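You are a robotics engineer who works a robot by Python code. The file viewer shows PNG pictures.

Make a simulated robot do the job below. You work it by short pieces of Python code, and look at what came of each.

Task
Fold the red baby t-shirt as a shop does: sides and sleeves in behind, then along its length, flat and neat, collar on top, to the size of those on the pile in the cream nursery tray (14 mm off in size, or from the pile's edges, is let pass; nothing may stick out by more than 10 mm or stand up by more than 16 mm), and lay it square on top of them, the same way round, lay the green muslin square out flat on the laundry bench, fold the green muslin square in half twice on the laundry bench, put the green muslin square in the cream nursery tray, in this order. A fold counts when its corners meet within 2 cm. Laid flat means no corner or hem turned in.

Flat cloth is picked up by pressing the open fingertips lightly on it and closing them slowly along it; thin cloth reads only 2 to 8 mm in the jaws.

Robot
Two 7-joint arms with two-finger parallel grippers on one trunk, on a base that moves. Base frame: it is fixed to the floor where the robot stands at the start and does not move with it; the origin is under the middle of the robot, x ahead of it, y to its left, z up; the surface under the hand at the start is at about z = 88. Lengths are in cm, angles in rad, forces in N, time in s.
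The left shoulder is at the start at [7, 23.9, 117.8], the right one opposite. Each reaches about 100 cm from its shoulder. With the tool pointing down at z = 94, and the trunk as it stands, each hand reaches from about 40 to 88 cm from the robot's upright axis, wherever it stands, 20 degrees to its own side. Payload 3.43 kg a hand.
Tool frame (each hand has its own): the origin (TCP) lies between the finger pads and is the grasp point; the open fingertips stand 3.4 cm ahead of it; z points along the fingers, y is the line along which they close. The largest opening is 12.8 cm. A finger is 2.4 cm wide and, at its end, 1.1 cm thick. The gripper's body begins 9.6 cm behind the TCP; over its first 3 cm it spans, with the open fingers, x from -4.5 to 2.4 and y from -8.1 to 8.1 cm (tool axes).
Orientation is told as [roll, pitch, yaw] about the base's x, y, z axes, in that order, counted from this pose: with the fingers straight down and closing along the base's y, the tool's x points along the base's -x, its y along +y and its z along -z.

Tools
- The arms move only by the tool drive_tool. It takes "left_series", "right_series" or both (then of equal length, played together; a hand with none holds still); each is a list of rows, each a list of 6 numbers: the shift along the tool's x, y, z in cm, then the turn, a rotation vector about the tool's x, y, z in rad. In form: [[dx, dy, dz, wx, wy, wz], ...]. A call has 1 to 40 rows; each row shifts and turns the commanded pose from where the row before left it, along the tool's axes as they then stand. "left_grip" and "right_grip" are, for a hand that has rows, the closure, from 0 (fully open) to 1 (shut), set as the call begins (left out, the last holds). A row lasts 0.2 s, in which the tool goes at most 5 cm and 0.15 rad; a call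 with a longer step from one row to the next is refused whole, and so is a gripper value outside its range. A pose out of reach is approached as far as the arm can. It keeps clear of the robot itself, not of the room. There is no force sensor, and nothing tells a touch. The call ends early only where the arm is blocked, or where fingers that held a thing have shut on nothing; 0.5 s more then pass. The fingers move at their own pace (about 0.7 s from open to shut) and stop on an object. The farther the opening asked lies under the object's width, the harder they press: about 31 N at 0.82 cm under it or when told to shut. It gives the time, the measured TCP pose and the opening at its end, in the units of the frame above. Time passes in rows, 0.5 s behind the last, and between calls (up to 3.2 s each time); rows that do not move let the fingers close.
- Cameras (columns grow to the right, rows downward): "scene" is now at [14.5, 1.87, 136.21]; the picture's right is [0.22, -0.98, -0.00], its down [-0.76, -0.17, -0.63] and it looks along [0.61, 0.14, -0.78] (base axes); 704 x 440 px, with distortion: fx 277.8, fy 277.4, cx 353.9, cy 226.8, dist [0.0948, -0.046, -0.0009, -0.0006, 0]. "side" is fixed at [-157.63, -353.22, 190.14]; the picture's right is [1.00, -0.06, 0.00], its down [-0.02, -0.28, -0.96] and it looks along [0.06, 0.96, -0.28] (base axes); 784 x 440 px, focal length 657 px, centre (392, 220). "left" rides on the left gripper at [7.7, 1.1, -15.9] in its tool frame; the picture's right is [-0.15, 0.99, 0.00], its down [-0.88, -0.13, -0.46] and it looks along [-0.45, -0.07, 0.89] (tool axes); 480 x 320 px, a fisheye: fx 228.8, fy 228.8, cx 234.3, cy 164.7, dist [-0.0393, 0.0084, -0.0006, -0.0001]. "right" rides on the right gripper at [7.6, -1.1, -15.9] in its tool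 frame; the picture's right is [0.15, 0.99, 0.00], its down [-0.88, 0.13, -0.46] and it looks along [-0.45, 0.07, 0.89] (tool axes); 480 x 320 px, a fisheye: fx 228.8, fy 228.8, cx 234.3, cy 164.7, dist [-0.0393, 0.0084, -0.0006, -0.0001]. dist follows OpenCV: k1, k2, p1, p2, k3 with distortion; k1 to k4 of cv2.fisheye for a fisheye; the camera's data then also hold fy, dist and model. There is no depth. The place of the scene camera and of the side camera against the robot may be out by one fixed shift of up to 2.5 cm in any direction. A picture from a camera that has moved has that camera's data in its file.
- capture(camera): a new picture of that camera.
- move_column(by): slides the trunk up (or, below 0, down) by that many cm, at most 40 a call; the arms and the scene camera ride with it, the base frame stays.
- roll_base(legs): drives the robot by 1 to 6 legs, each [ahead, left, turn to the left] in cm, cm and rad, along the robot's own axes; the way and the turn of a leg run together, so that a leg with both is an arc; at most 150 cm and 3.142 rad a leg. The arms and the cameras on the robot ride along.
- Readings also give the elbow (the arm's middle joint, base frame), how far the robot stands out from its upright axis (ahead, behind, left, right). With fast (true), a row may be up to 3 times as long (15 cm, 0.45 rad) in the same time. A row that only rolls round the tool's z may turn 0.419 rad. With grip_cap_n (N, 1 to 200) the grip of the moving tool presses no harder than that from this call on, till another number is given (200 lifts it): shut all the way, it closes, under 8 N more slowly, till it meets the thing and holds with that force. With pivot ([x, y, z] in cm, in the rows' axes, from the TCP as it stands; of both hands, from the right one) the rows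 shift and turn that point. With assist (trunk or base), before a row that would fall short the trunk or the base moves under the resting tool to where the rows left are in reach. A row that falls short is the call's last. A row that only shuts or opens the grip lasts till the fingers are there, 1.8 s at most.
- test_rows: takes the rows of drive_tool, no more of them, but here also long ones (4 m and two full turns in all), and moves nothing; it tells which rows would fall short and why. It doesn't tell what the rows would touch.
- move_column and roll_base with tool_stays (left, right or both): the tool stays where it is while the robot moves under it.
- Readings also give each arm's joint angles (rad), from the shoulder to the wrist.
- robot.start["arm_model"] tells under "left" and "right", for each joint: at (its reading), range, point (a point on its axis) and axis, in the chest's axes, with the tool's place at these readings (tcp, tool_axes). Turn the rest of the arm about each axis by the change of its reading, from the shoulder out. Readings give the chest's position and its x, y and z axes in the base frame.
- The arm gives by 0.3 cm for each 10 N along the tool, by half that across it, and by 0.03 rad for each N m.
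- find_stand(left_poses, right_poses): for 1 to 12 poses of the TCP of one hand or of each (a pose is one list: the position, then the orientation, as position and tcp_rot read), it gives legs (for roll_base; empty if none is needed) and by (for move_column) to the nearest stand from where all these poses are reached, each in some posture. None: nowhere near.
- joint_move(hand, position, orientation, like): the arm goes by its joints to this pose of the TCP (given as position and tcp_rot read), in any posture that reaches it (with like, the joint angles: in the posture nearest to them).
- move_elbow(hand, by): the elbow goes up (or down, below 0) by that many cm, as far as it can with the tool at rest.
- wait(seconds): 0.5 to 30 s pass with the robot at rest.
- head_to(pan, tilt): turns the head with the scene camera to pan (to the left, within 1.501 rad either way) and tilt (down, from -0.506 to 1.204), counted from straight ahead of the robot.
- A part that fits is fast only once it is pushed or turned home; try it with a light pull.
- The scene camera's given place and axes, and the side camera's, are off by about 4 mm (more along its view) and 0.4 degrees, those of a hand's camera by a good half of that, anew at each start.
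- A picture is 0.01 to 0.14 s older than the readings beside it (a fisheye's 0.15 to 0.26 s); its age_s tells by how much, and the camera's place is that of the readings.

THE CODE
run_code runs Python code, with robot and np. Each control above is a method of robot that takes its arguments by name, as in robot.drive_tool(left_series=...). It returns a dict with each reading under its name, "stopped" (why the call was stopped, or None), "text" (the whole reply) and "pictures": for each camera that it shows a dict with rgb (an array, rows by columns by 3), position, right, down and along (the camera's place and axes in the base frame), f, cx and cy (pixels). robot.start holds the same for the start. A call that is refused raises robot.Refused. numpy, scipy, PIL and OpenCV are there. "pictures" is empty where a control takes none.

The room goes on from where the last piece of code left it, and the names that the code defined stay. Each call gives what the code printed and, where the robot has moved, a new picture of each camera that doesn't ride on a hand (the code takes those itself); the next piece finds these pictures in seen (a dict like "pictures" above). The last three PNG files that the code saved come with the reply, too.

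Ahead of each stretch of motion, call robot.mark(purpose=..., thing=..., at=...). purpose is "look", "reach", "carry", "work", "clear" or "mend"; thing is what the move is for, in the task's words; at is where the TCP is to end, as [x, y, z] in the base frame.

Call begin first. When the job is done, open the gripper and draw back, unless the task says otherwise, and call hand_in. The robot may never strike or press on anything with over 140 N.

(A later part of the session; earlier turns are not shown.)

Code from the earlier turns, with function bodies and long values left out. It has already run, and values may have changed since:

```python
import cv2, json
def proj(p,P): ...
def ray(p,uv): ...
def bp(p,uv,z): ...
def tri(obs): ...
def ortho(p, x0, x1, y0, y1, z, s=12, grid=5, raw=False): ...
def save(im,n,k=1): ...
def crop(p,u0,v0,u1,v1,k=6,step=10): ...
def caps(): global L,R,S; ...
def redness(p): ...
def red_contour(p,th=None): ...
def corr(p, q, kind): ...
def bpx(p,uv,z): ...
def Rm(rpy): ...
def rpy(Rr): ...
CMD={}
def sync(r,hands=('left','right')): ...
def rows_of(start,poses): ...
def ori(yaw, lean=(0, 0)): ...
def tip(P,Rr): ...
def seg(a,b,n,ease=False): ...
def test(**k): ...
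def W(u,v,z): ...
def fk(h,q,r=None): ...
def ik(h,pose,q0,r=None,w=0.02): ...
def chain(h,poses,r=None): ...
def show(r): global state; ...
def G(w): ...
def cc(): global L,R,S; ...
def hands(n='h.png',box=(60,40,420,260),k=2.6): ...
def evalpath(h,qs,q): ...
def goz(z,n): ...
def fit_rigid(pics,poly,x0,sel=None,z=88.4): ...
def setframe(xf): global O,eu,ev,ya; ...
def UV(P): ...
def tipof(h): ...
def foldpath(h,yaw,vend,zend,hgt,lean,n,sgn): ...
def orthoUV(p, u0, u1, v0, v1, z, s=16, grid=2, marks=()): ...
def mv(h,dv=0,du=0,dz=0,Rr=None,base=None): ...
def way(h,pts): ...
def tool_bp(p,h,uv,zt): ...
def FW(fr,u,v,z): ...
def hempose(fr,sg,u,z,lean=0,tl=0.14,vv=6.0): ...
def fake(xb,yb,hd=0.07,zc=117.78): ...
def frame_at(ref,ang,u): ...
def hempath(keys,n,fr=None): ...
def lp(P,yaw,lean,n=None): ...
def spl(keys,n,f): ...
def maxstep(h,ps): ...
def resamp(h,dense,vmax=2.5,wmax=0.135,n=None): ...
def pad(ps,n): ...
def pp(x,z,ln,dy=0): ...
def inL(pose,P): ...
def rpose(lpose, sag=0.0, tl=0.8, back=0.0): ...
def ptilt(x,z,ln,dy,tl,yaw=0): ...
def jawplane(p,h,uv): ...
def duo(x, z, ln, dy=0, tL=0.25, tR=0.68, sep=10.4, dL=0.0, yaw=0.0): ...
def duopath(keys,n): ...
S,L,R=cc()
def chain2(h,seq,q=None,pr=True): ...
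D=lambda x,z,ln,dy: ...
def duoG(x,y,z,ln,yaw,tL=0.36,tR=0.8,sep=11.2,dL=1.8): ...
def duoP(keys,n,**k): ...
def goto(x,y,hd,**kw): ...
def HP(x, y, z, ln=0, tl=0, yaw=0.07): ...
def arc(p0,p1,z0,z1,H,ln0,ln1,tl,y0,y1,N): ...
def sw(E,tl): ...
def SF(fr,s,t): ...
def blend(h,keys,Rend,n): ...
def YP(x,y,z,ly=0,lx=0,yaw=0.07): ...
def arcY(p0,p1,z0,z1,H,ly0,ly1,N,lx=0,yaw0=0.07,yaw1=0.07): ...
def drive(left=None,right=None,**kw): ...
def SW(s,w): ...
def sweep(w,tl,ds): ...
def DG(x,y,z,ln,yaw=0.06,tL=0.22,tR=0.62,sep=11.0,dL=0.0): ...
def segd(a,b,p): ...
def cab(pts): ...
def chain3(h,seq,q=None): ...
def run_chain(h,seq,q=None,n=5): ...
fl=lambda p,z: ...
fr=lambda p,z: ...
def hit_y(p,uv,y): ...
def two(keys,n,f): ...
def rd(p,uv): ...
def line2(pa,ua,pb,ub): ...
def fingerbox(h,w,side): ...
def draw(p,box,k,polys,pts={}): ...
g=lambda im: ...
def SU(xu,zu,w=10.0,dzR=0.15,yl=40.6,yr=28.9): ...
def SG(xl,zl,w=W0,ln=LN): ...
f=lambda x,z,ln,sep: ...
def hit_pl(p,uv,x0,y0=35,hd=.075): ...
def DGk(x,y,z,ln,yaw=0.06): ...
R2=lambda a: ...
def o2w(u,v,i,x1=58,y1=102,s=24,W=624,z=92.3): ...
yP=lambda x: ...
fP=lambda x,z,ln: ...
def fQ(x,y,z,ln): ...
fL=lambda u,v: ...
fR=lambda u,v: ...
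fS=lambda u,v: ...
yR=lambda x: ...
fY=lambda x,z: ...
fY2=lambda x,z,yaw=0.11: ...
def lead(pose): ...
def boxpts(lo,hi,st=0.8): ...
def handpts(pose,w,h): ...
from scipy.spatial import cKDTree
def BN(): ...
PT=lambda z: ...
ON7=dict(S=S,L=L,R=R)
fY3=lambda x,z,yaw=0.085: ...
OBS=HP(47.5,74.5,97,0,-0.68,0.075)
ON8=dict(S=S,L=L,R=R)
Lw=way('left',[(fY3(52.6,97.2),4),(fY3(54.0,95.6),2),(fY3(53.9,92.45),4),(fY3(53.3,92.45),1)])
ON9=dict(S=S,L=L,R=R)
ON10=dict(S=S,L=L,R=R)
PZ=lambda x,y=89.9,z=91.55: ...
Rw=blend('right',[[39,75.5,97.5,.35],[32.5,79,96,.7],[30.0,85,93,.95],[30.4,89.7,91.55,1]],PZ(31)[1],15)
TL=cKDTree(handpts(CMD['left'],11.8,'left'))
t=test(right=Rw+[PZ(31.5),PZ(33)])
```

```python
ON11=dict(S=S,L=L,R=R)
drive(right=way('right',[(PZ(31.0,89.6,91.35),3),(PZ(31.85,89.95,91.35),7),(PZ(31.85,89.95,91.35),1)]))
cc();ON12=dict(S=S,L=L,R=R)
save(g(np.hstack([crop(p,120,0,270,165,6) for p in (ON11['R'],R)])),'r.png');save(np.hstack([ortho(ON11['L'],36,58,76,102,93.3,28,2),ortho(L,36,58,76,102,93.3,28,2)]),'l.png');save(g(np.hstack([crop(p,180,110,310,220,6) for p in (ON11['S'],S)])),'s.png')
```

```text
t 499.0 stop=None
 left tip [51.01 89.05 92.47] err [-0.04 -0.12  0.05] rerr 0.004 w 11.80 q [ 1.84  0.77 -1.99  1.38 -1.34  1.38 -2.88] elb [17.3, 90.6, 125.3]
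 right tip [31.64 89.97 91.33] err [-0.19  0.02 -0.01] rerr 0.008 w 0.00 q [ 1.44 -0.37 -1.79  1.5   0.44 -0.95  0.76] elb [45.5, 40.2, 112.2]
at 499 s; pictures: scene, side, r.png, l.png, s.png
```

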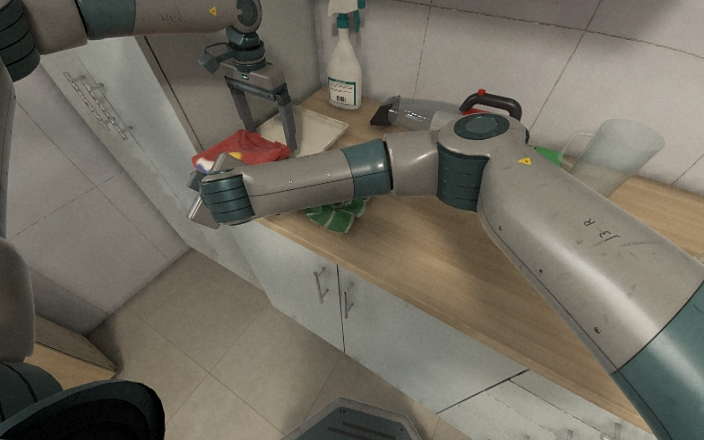

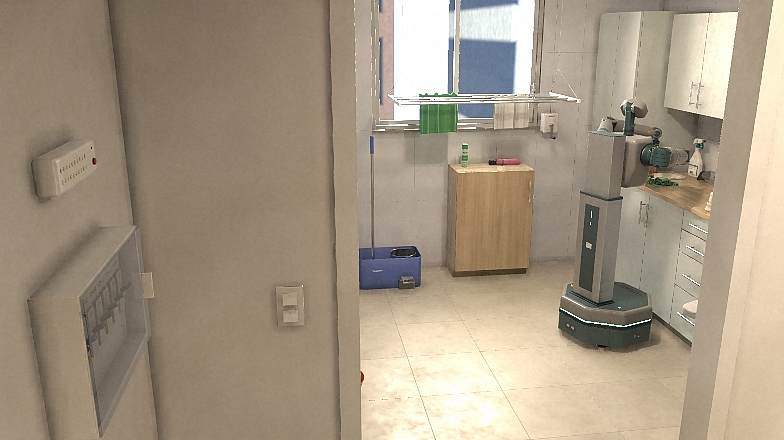

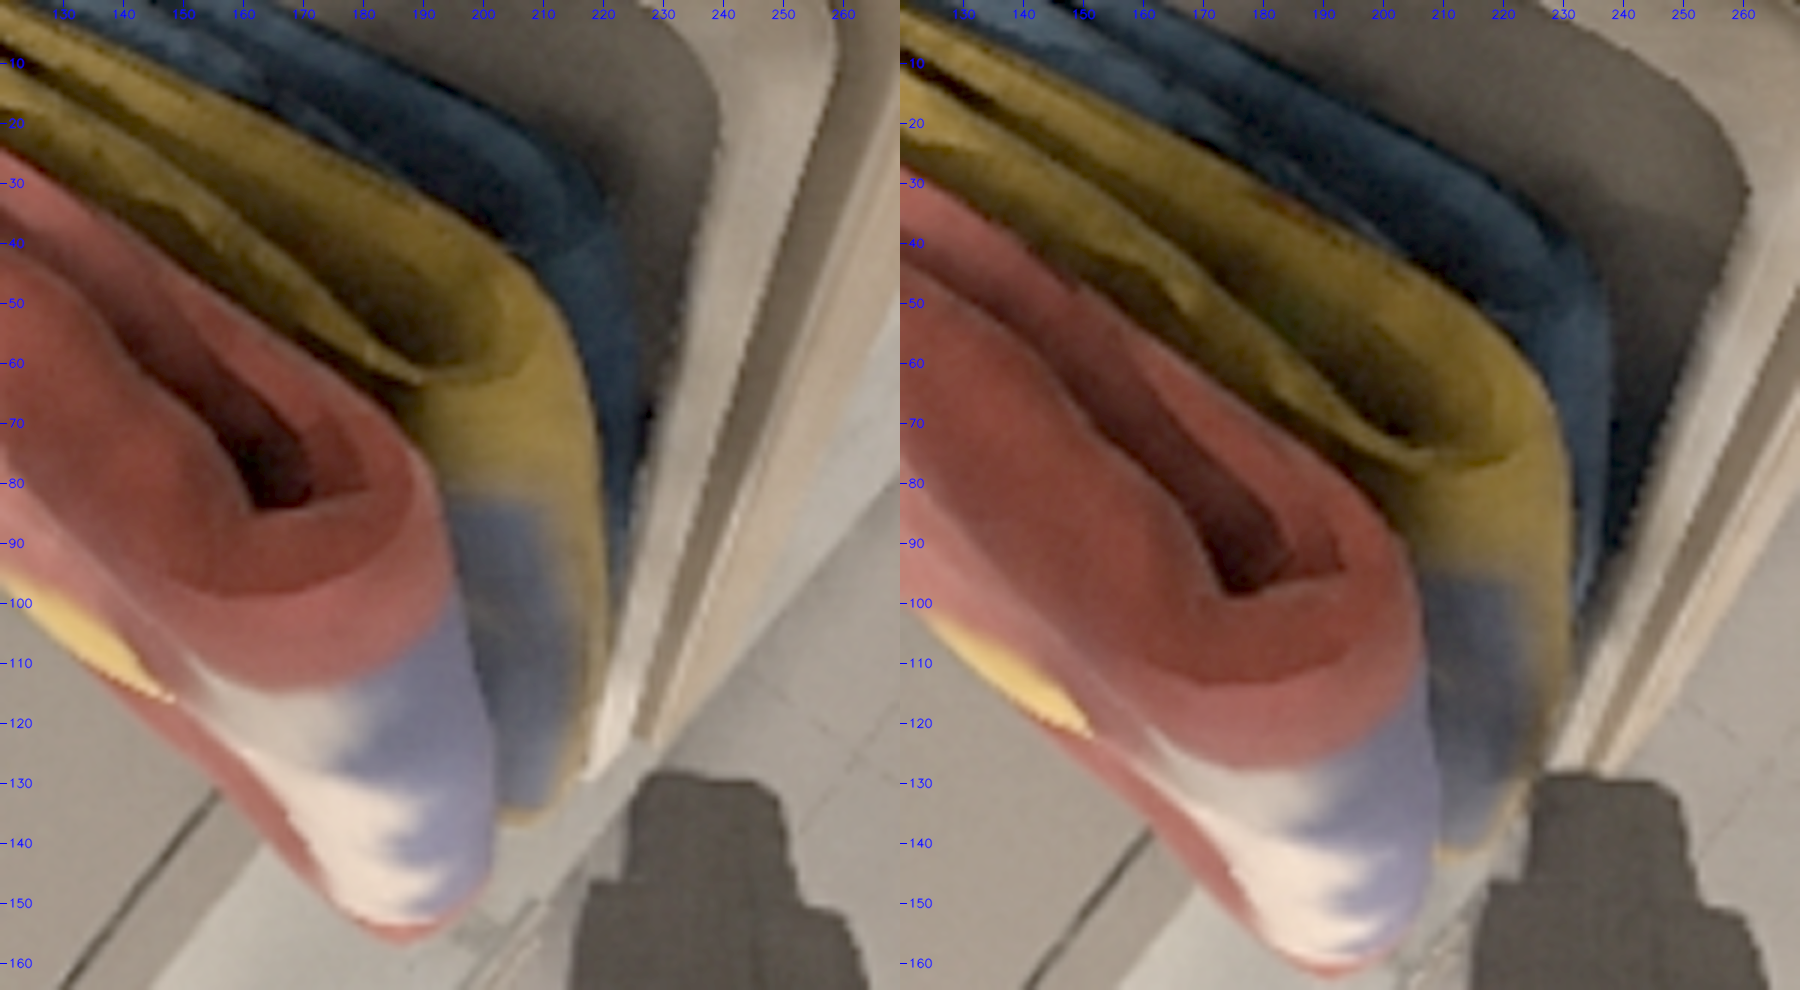

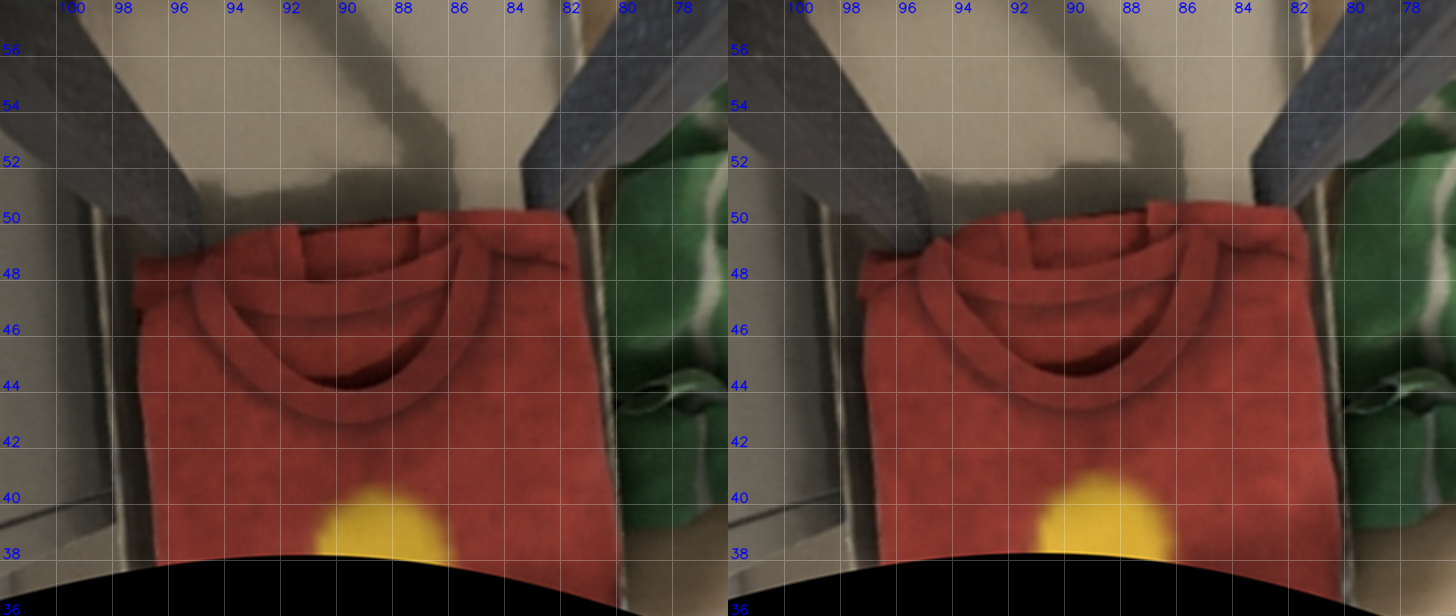

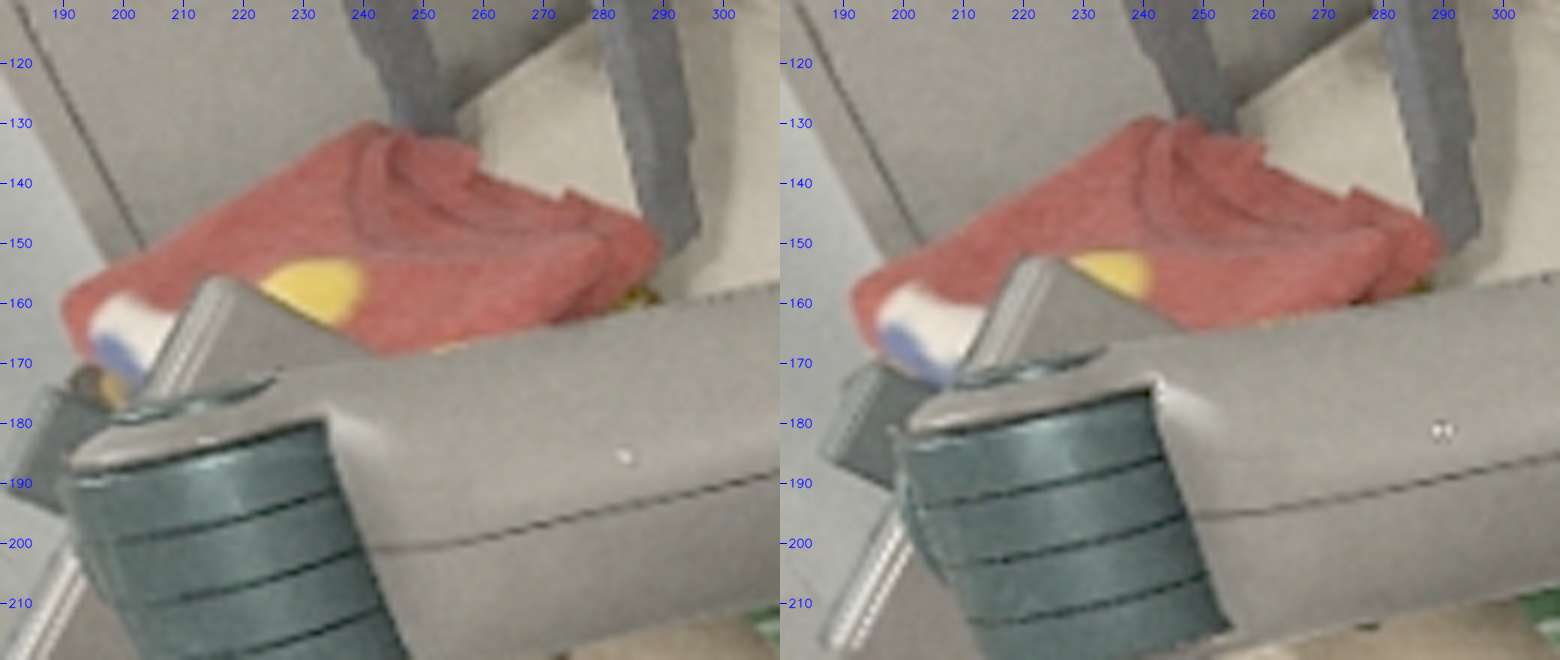

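```python
def hit_x(p,uv,x):
    d=rd(p,uv);o=np.array(p['position']);return o+d*(x-o[0])/d[0]
def orthoY(p,y,x0,x1,z0,z1,s=60,sl=0.0):
    W=int((x1-x0)*s);H=int((z1-z0)*s);X,Z=np.meshgrid(x1-(np.arange(W)+.5)/s,z1-(np.arange(H)+.5)/s)
    uv=proj(p,np.stack([X,y+sl*(X-43),Z],-1)).astype(np.float32);im=g(cv2.remap(np.ascontiguousarray(p['rgb']),uv[...,0],uv[...,1],cv2.INTER_CUBIC));o=im.copy()
    for x in range(int(np.ceil(x0)),int(x1)+1): c=int((x1-x)*s);cv2.line(o,(c,0),(c,H),(255,255,255),1)
    for z in range(int(np.ceil(z0)),int(z1)+1): r=int((z1-z)*s);cv2.line(o,(0,r),(W,r),(255,255,255),1)
    im=cv2.addWeighted(o,.3,im,.7,0)
    for x in range(int(np.ceil(x0)),int(x1)+1): cv2.putText(im,str(x),(int((x1-x)*s)+2,12),0,.45,(0,0,255),1,cv2.LINE_AA)
    for z in range(int(np.ceil(z0)),int(z1)+1): cv2.putText(im,str(z),(2,int((z1-z)*s)-2),0,.45,(0,0,255),1,cv2.LINE_AA)
    return im
save(np.vstack([orthoY(p,81.4,31,55,87.5,96.5,50) for p in (ON7['R'],ON9['R'],ON10['R'])]),'a.png')
save(np.vstack([orthoY(p,81.4,31,55,87.5,96.5,50) for p in (ON11['R'],ON12['R'])]),'b.png')
save(np.vstack([orthoY(p,88.5,31,40,87.5,96.5,60) for p in (ON11['R'],ON12['R'])]),'c.png')
print(ON11['R']['position'],ON12['R']['position'])
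```

```text
[31.318 69.698 97.187] [32.768 69.969 96.967]
at 499 s; pictures: a.png, b.png, c.png
```

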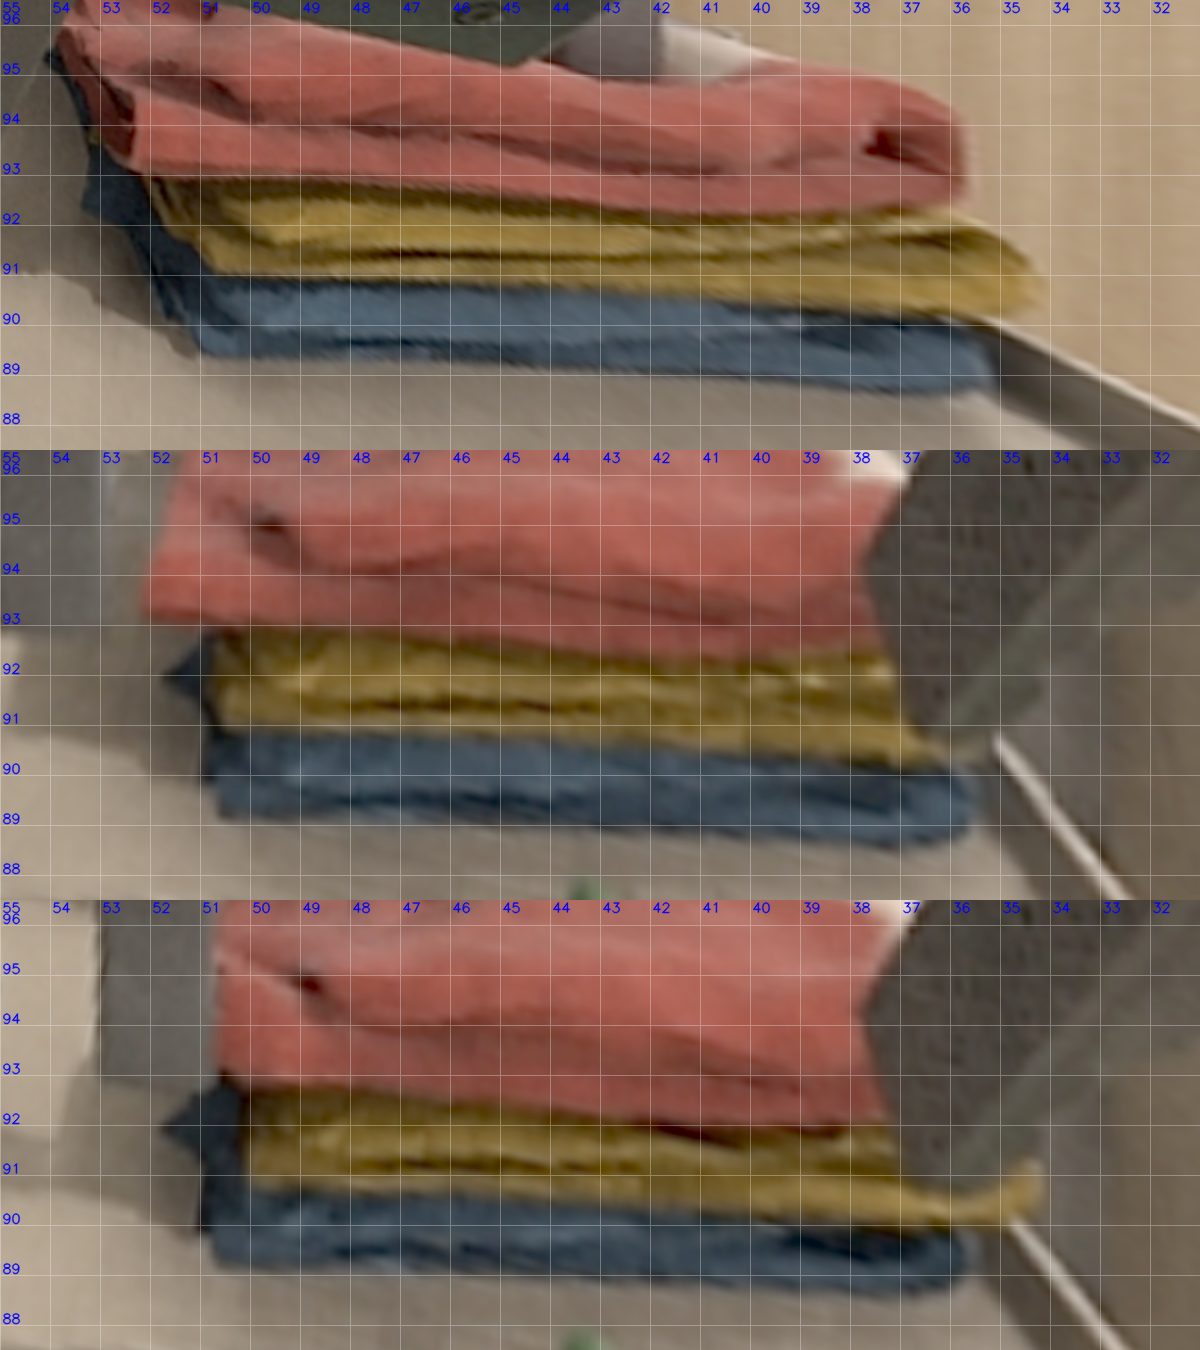

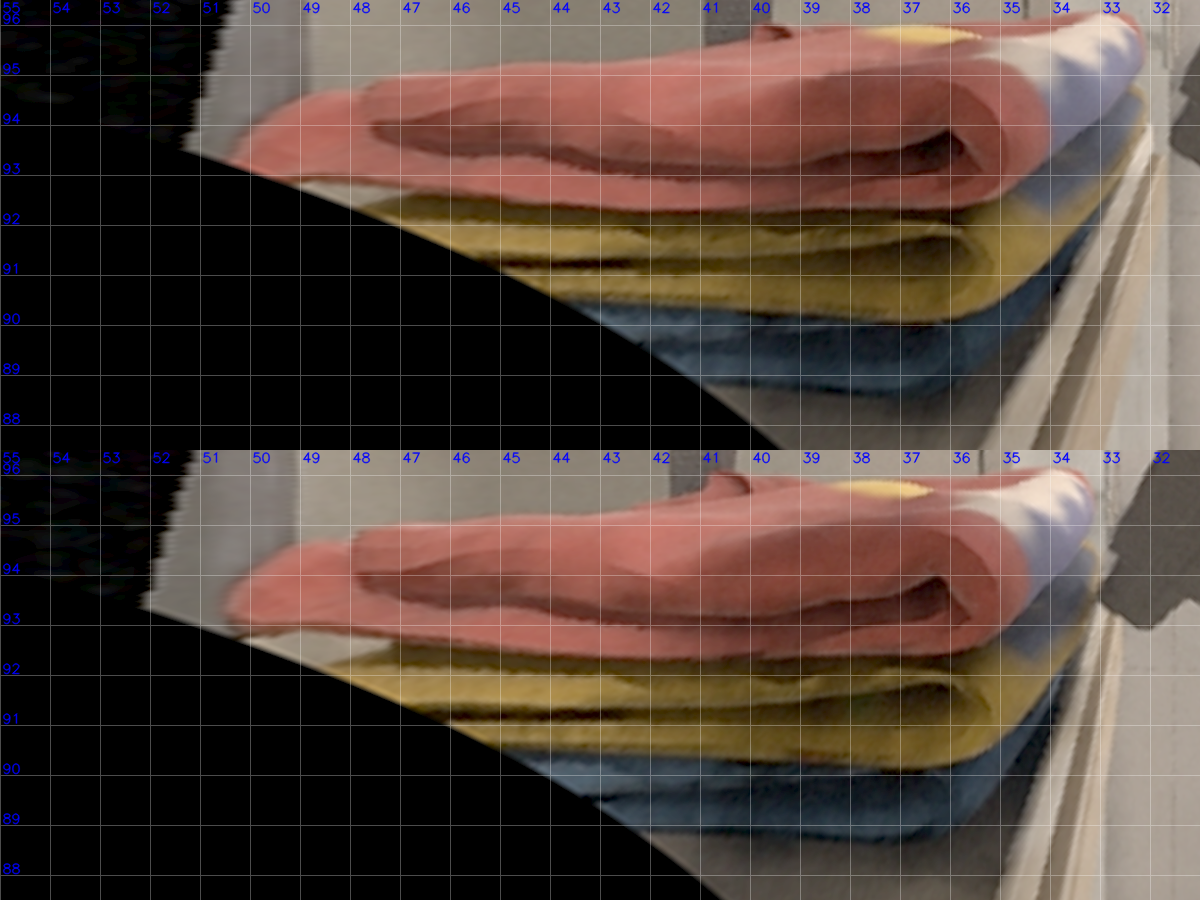

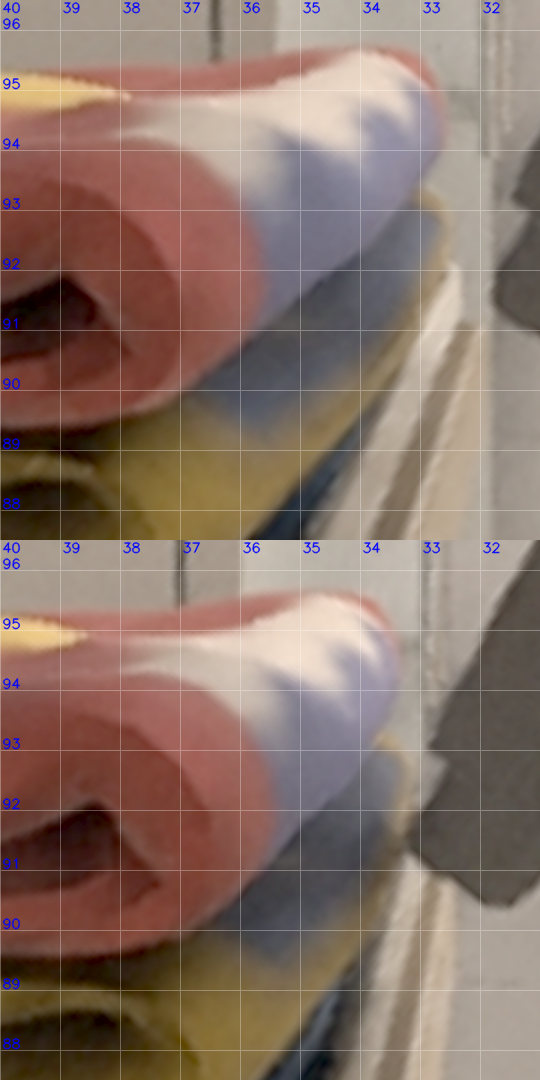

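```python
robot.mark(purpose='clear',thing='red baby t-shirt',at=[45,89,102])
OBS=HP(47,75,100.5,-0.05,-0.62,0.075)
Rw=blend('right',[[30.3,88,92,0.05],[31,82,96,.3],[38,76.5,99.5,.7],[47,75,100.5,1]],OBS[1],15)
Lw=way('left',[(fY3(52.9,92.6,.1),6),(fY3(53.2,96.8,.09),4),(fY3(49,99,.08),3),(fY3(46,99.5,.08),2)])
t=test(left=Lw,right=Rw);assert 'every row' in t['text']
drive(left=Lw,right=Rw,rw=3.8)
cc();ON13=dict(S=S,L=L,R=R)
save(orthoY(R,81.4,31,55,87.5,96.5,60),'r.png');save(np.hstack([ortho(L,30,56,76,102,93.5,32,2),ortho(L,30,56,76,102,91,32,2)]),'l.png');save(g(crop(S,180,110,310,220,7)),'s.png');print(L['position'],R['position'])
```

```text
every row is in reach
t 502.8 stop=None
 left tip [45.9  88.75 99.5 ] err [-0.12 -0.05  0.  ] rerr 0.006 w 11.78 q [ 1.99  0.89 -1.99  1.56 -1.31  1.48 -2.85] elb [11.8, 92.1, 128.7]
 right tip [ 46.98  75.08 100.48] err [-0.03  0.09 -0.01] rerr 0.004 w 3.79 q [ 1.6   0.04 -1.48  1.53  1.48 -1.06  0.28] elb [56.2, 26.3, 119.5]
[ 37.965  89.26  118.822] [ 50.204  57.9   111.811]
at 503 s; pictures: scene, side, r.png, l.png, s.png
```

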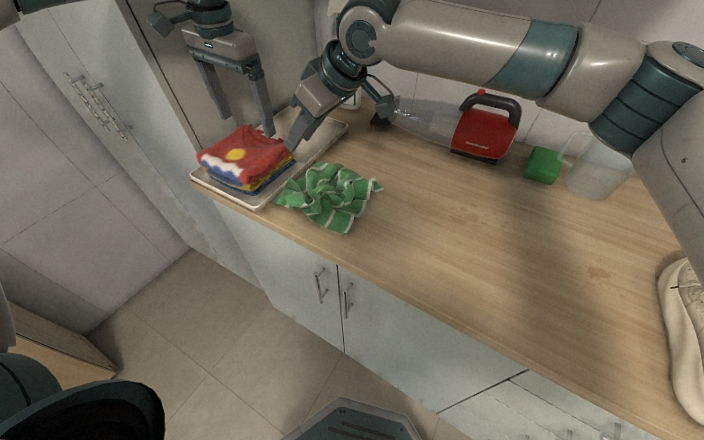

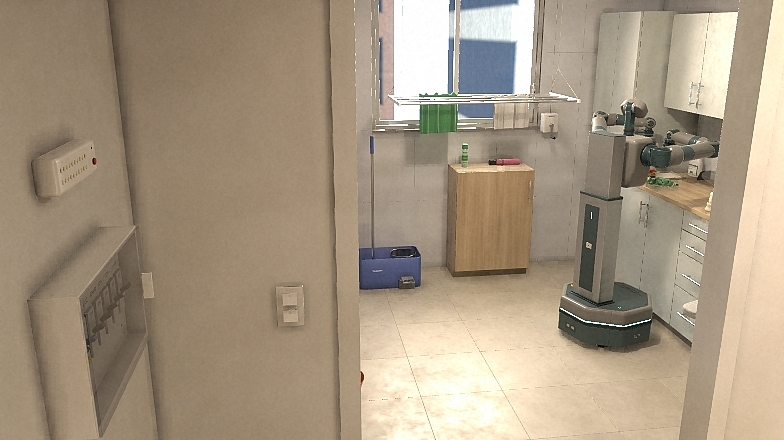

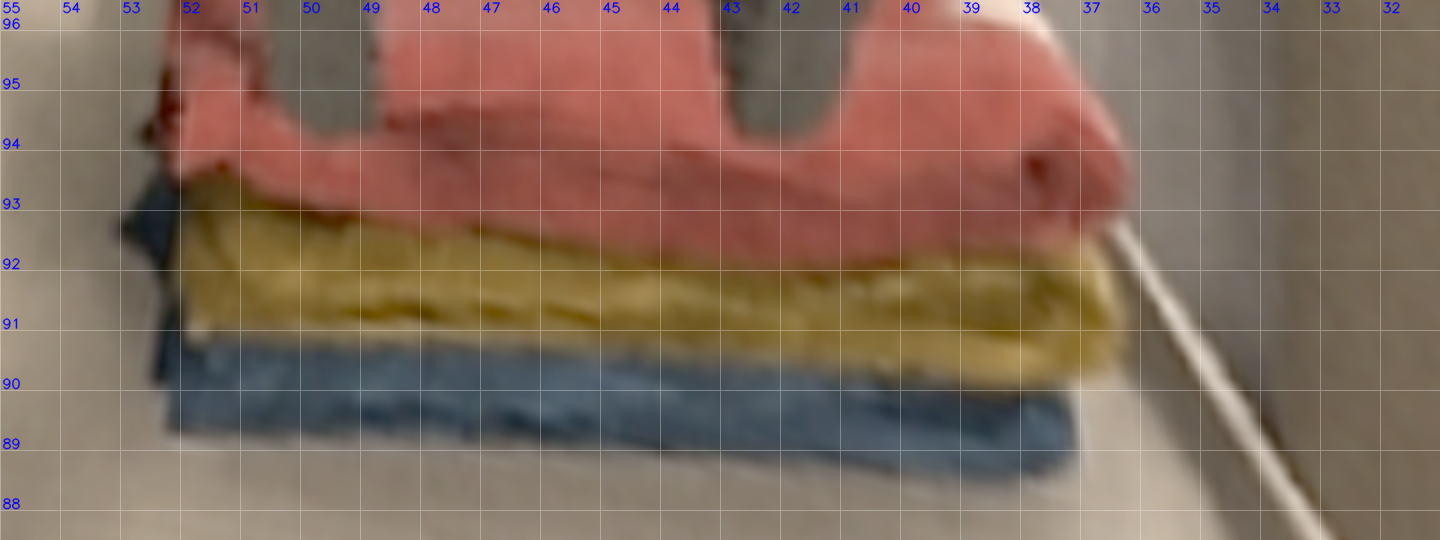

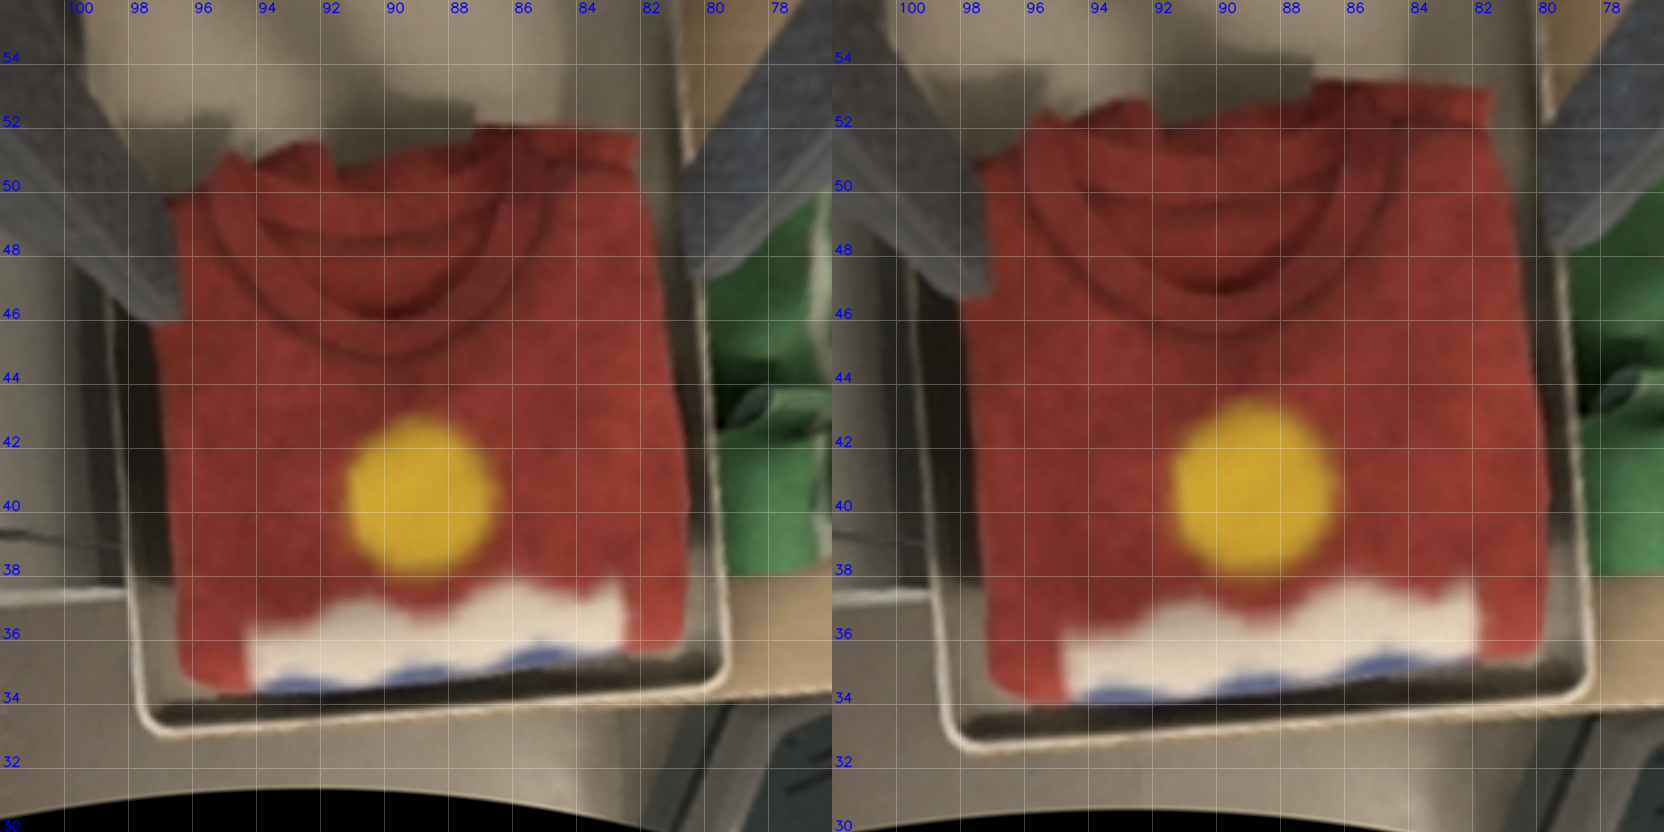

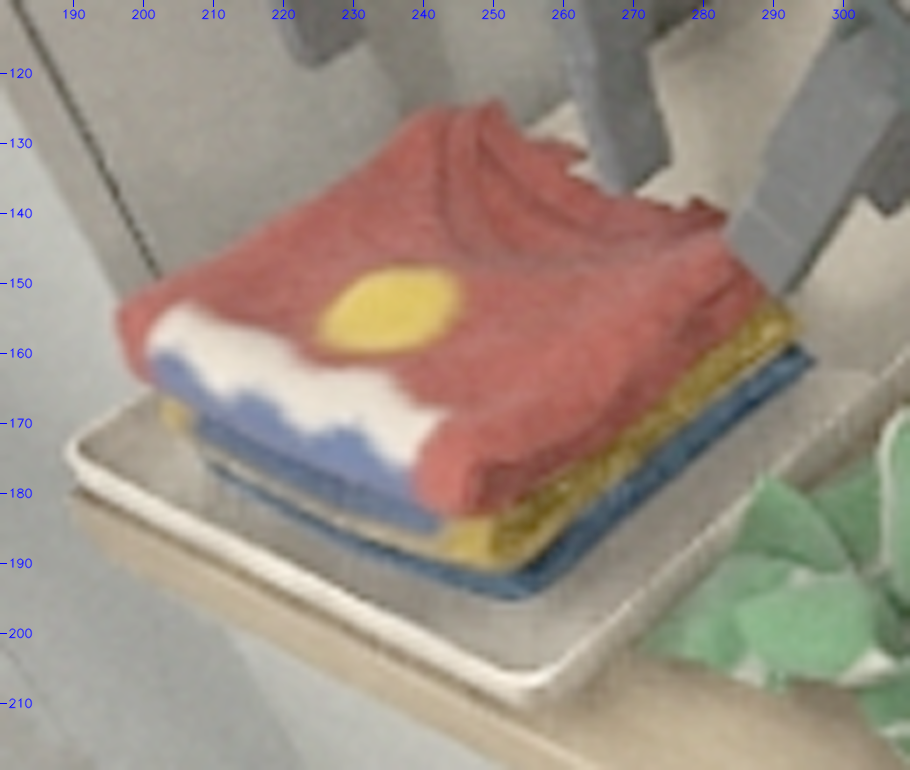

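```python
save(g(crop(R,170,90,320,210,9)),'r.png');save(g(crop(L,140,20,320,200,7)),'l.png');save(g(crop(S,225,112,305,172,14)),'s.png')
```

```text
at 503 s; pictures: r.png, l.png, s.png
```

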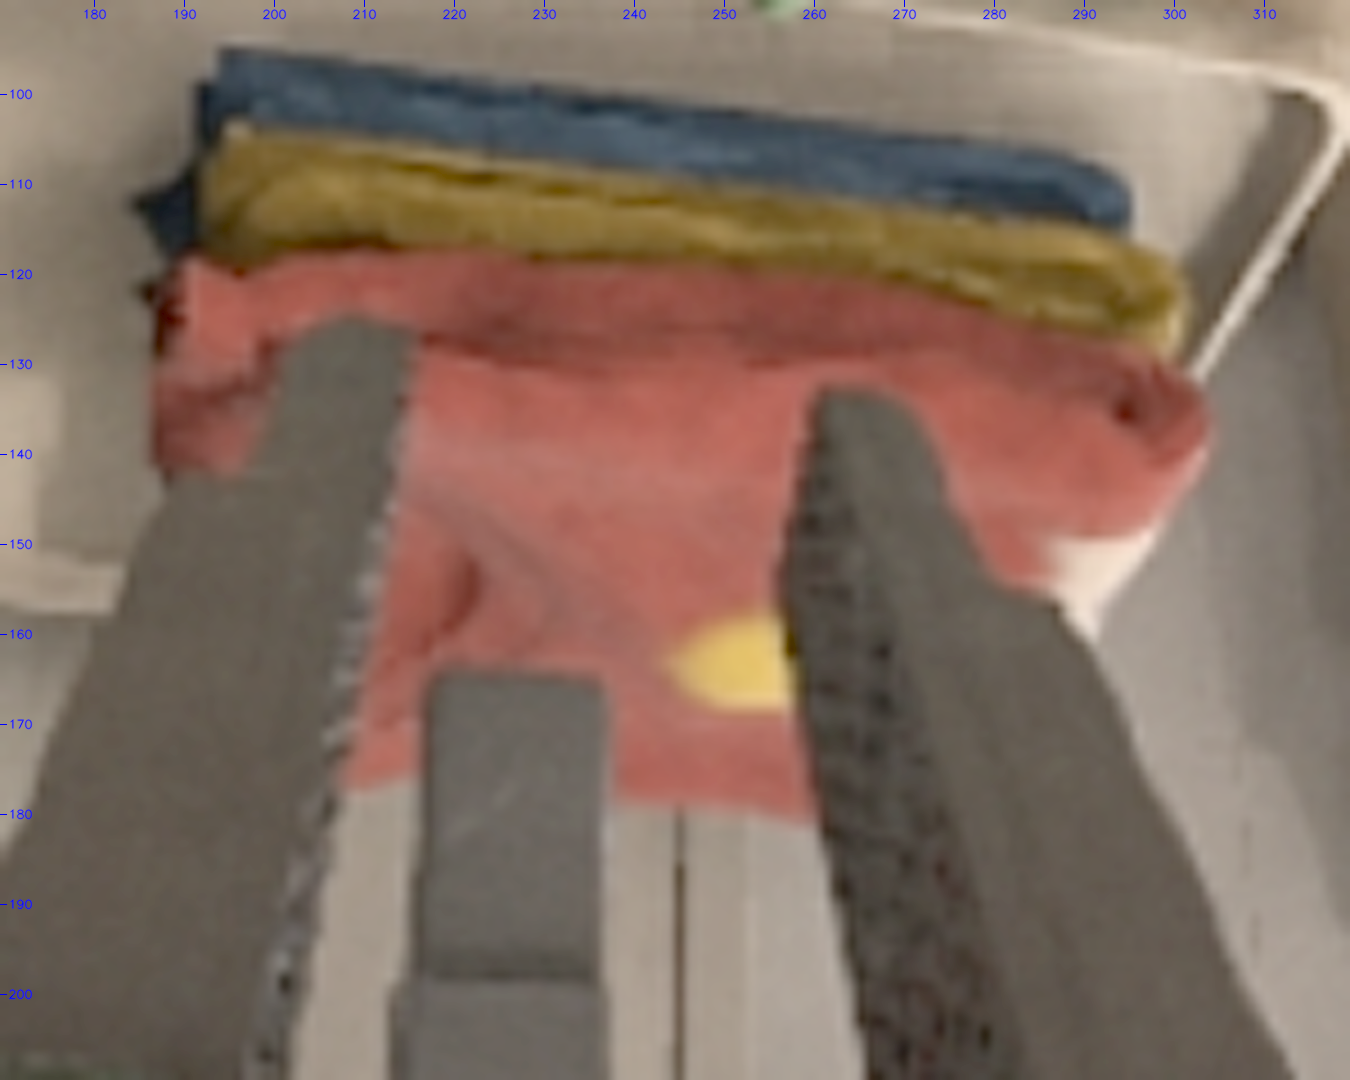

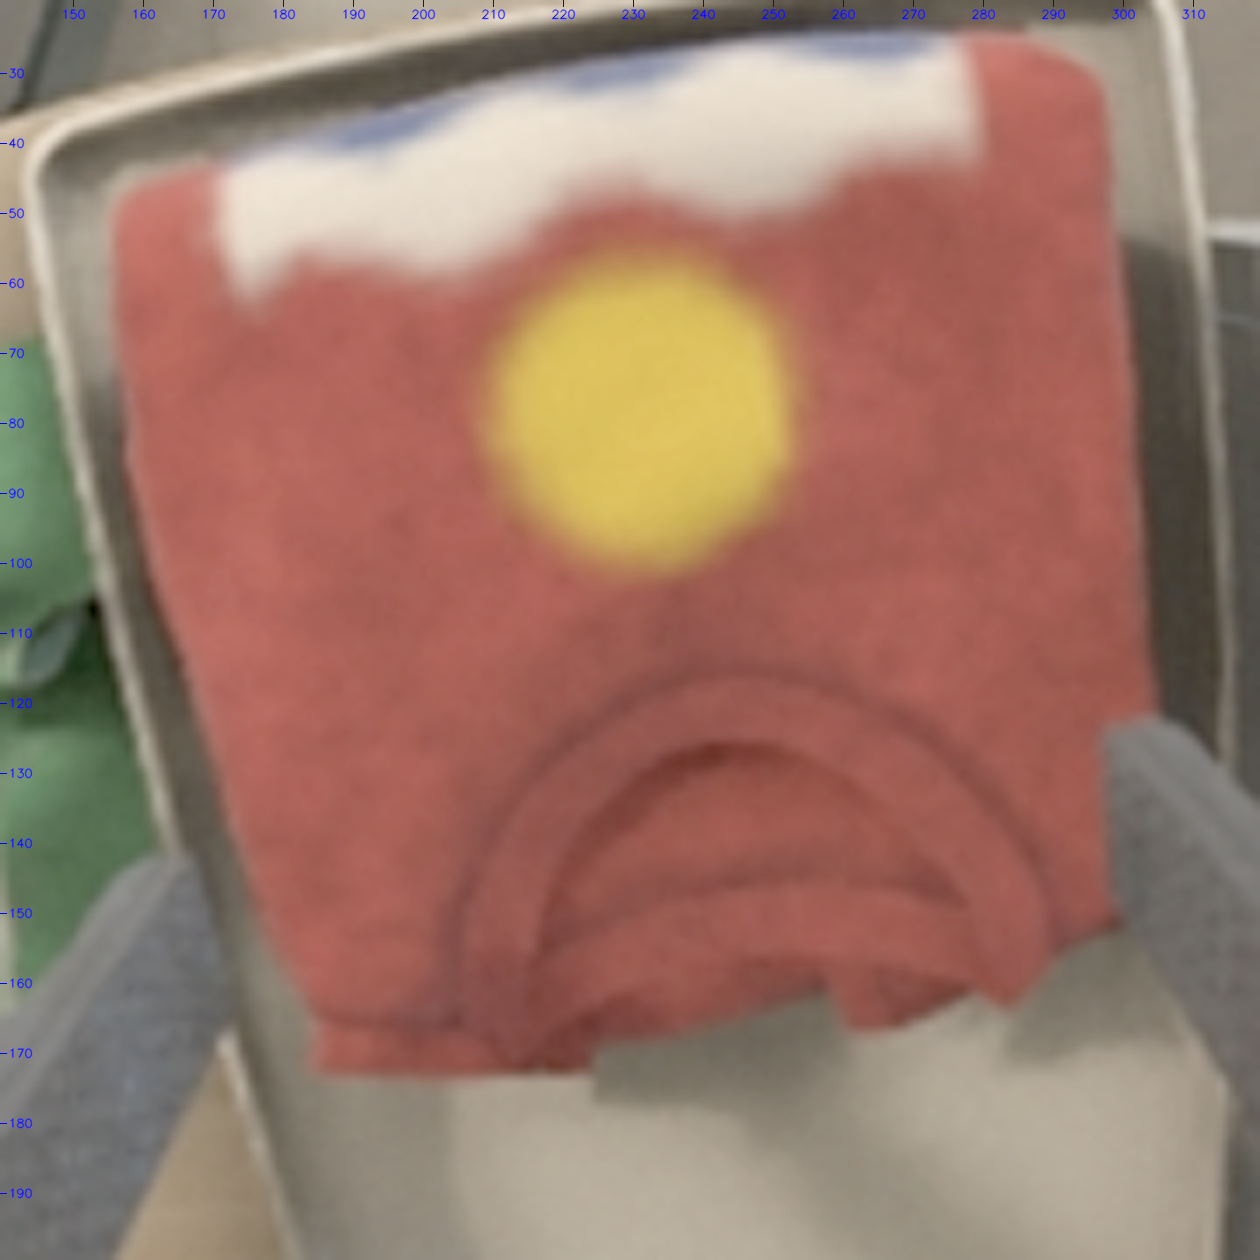

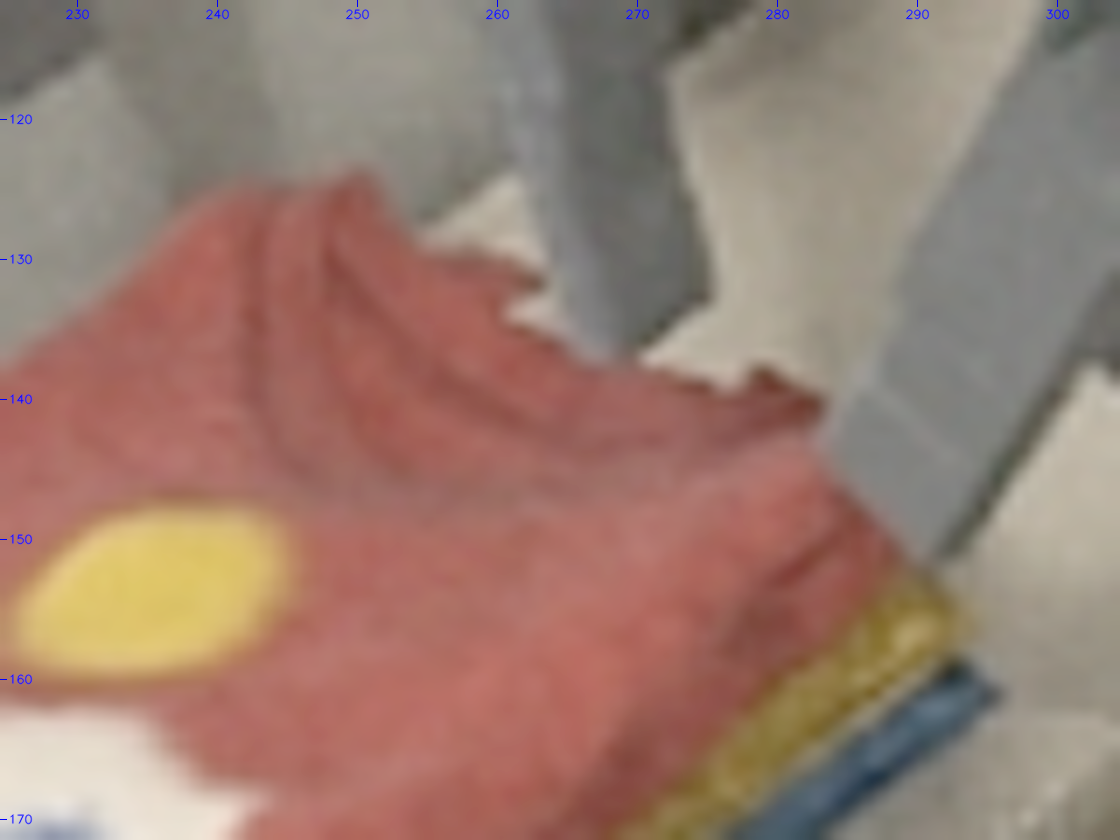

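```python
for nm,ob in dict(sun=[(L,(231,78.5)),(S,(235.5,153.5))],collarL=[(L,(283.5,163.5)),(S,(250.5,123.5))],flapL=[(L,(261,166.5)),(S,(263.5,131.5))],flapR=[(L,(224,172.5)),(S,(279,137.5)),(R,(186.5,141))],
  shL=[(L,(299,150.5)),(S,(241,124.5))],hemR=[(L,(184.5,172.5)),(R,(190.5,118.5))],neck=[(L,(245,126)),(R,(222.5,156))],whiteR=[(L,(175,64)),(R,(286,151)),(S,(243.5,168))],whiteL=[(L,(280,42)),(S,(207,153.5))]).items():
    P,e_=tri(ob);print(nm,np.round(P,2),np.round(np.array(e_),1).tolist())
print('bluetip',hit_y(R,(184,112),85.6),'yeltip',hit_y(R,(184.5,122),85.4))
```

```text
sun [40.45 88.79 94.72] [[-0.5, 1.3], [-0.6, 0.3]]
collarL [50.32 94.37 95.32] [[-0.0, 0.2], [-0.1, 0.1]]
flapL [51.59 91.88 93.41] [[-0.1, 0.4], [-0.1, 0.1]]
flapR [52.33 87.19 93.31] [[0.3, 1.1], [-0.1, -0.2], [1.1, -0.8]]
shL [48.85 96.25 95.06] [[-0.0, 0.1], [-0.1, 0.1]]
hemR [52.03 81.97 93.14] [[0.2, 0.5], [0.5, -0.2]]
neck [46.3  90.15 93.47] [[0.6, 1.7], [1.3, -0.4]]
whiteR [38.19 83.26 95.09] [[0.8, 0.5], [1.3, -1.0], [-0.1, -0.8]]
whiteL [36.69 94.05 94.58] [[-1.0, 1.9], [-1.2, 0.2]]
bluetip [53.573 85.6   89.247] yeltip [53.147 85.4   91.317]
at 503 s; pictures: none, as the robot has not moved
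```

```python
def FY(x,y,z,la=0,yaw=0.07):
    # closing along y, camera on the far (+x) side; la>0 leans away from the robot
    return tip([x,y,z],ori(yaw+np.pi,(la*np.cos(yaw),la*np.sin(yaw))))
robot.mark(purpose='look',thing='red baby t-shirt',at=[54,91,102])
P0=tipof('left');P1=np.array([52.8,91,99]);N=22
Lw=[]
for s_ in np.linspace(0,1,N+1)[1:]:
    yw=0.08+s_*(np.pi-0.01);la=0.33*max(0,(s_-0.4)/0.6)
    Lw.append(tip(P0+(P1-P0)*s_,ori(yw,(la,0.0))))
t=test(left=Lw)
o=run_chain('left',[(CMD['left'],BN())]+[(p,BN()) for p in Lw[3::3]],None,2);print([round(cab(x[2]),1) for x in o],np.round(o[-1][0],2))
if 'every row' in t['text']: drive(left=Lw)
cc();save(g(L['rgb']),'l.png',3.5)
```

```text
every row is in reach
[np.float64(8.8), np.float64(8.9), np.float64(8.8), np.float64(9.1), np.float64(10.0), np.float64(10.3), np.float64(10.2), np.float64(10.1)] [ 1.88  0.39 -2.32  0.73 -0.98  1.73 -0.15]
t 507.8 stop=None
 left tip [52.69 90.92 99.01] err [-0.12 -0.07  0.01] rerr 0.006 w 11.78 q [ 1.88  0.43 -2.23  0.78 -1.05  1.74 -0.11] elb [28.3, 81.9, 128.3]
 right tip [ 46.97  75.09 100.49] err [-0.05  0.1  -0.  ] rerr 0.005 w 3.79 q [ 1.6   0.04 -1.48  1.53  1.47 -1.06  0.29] elb [56.2, 26.4, 119.6]
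at 508 s; pictures: scene, side, l.png
```

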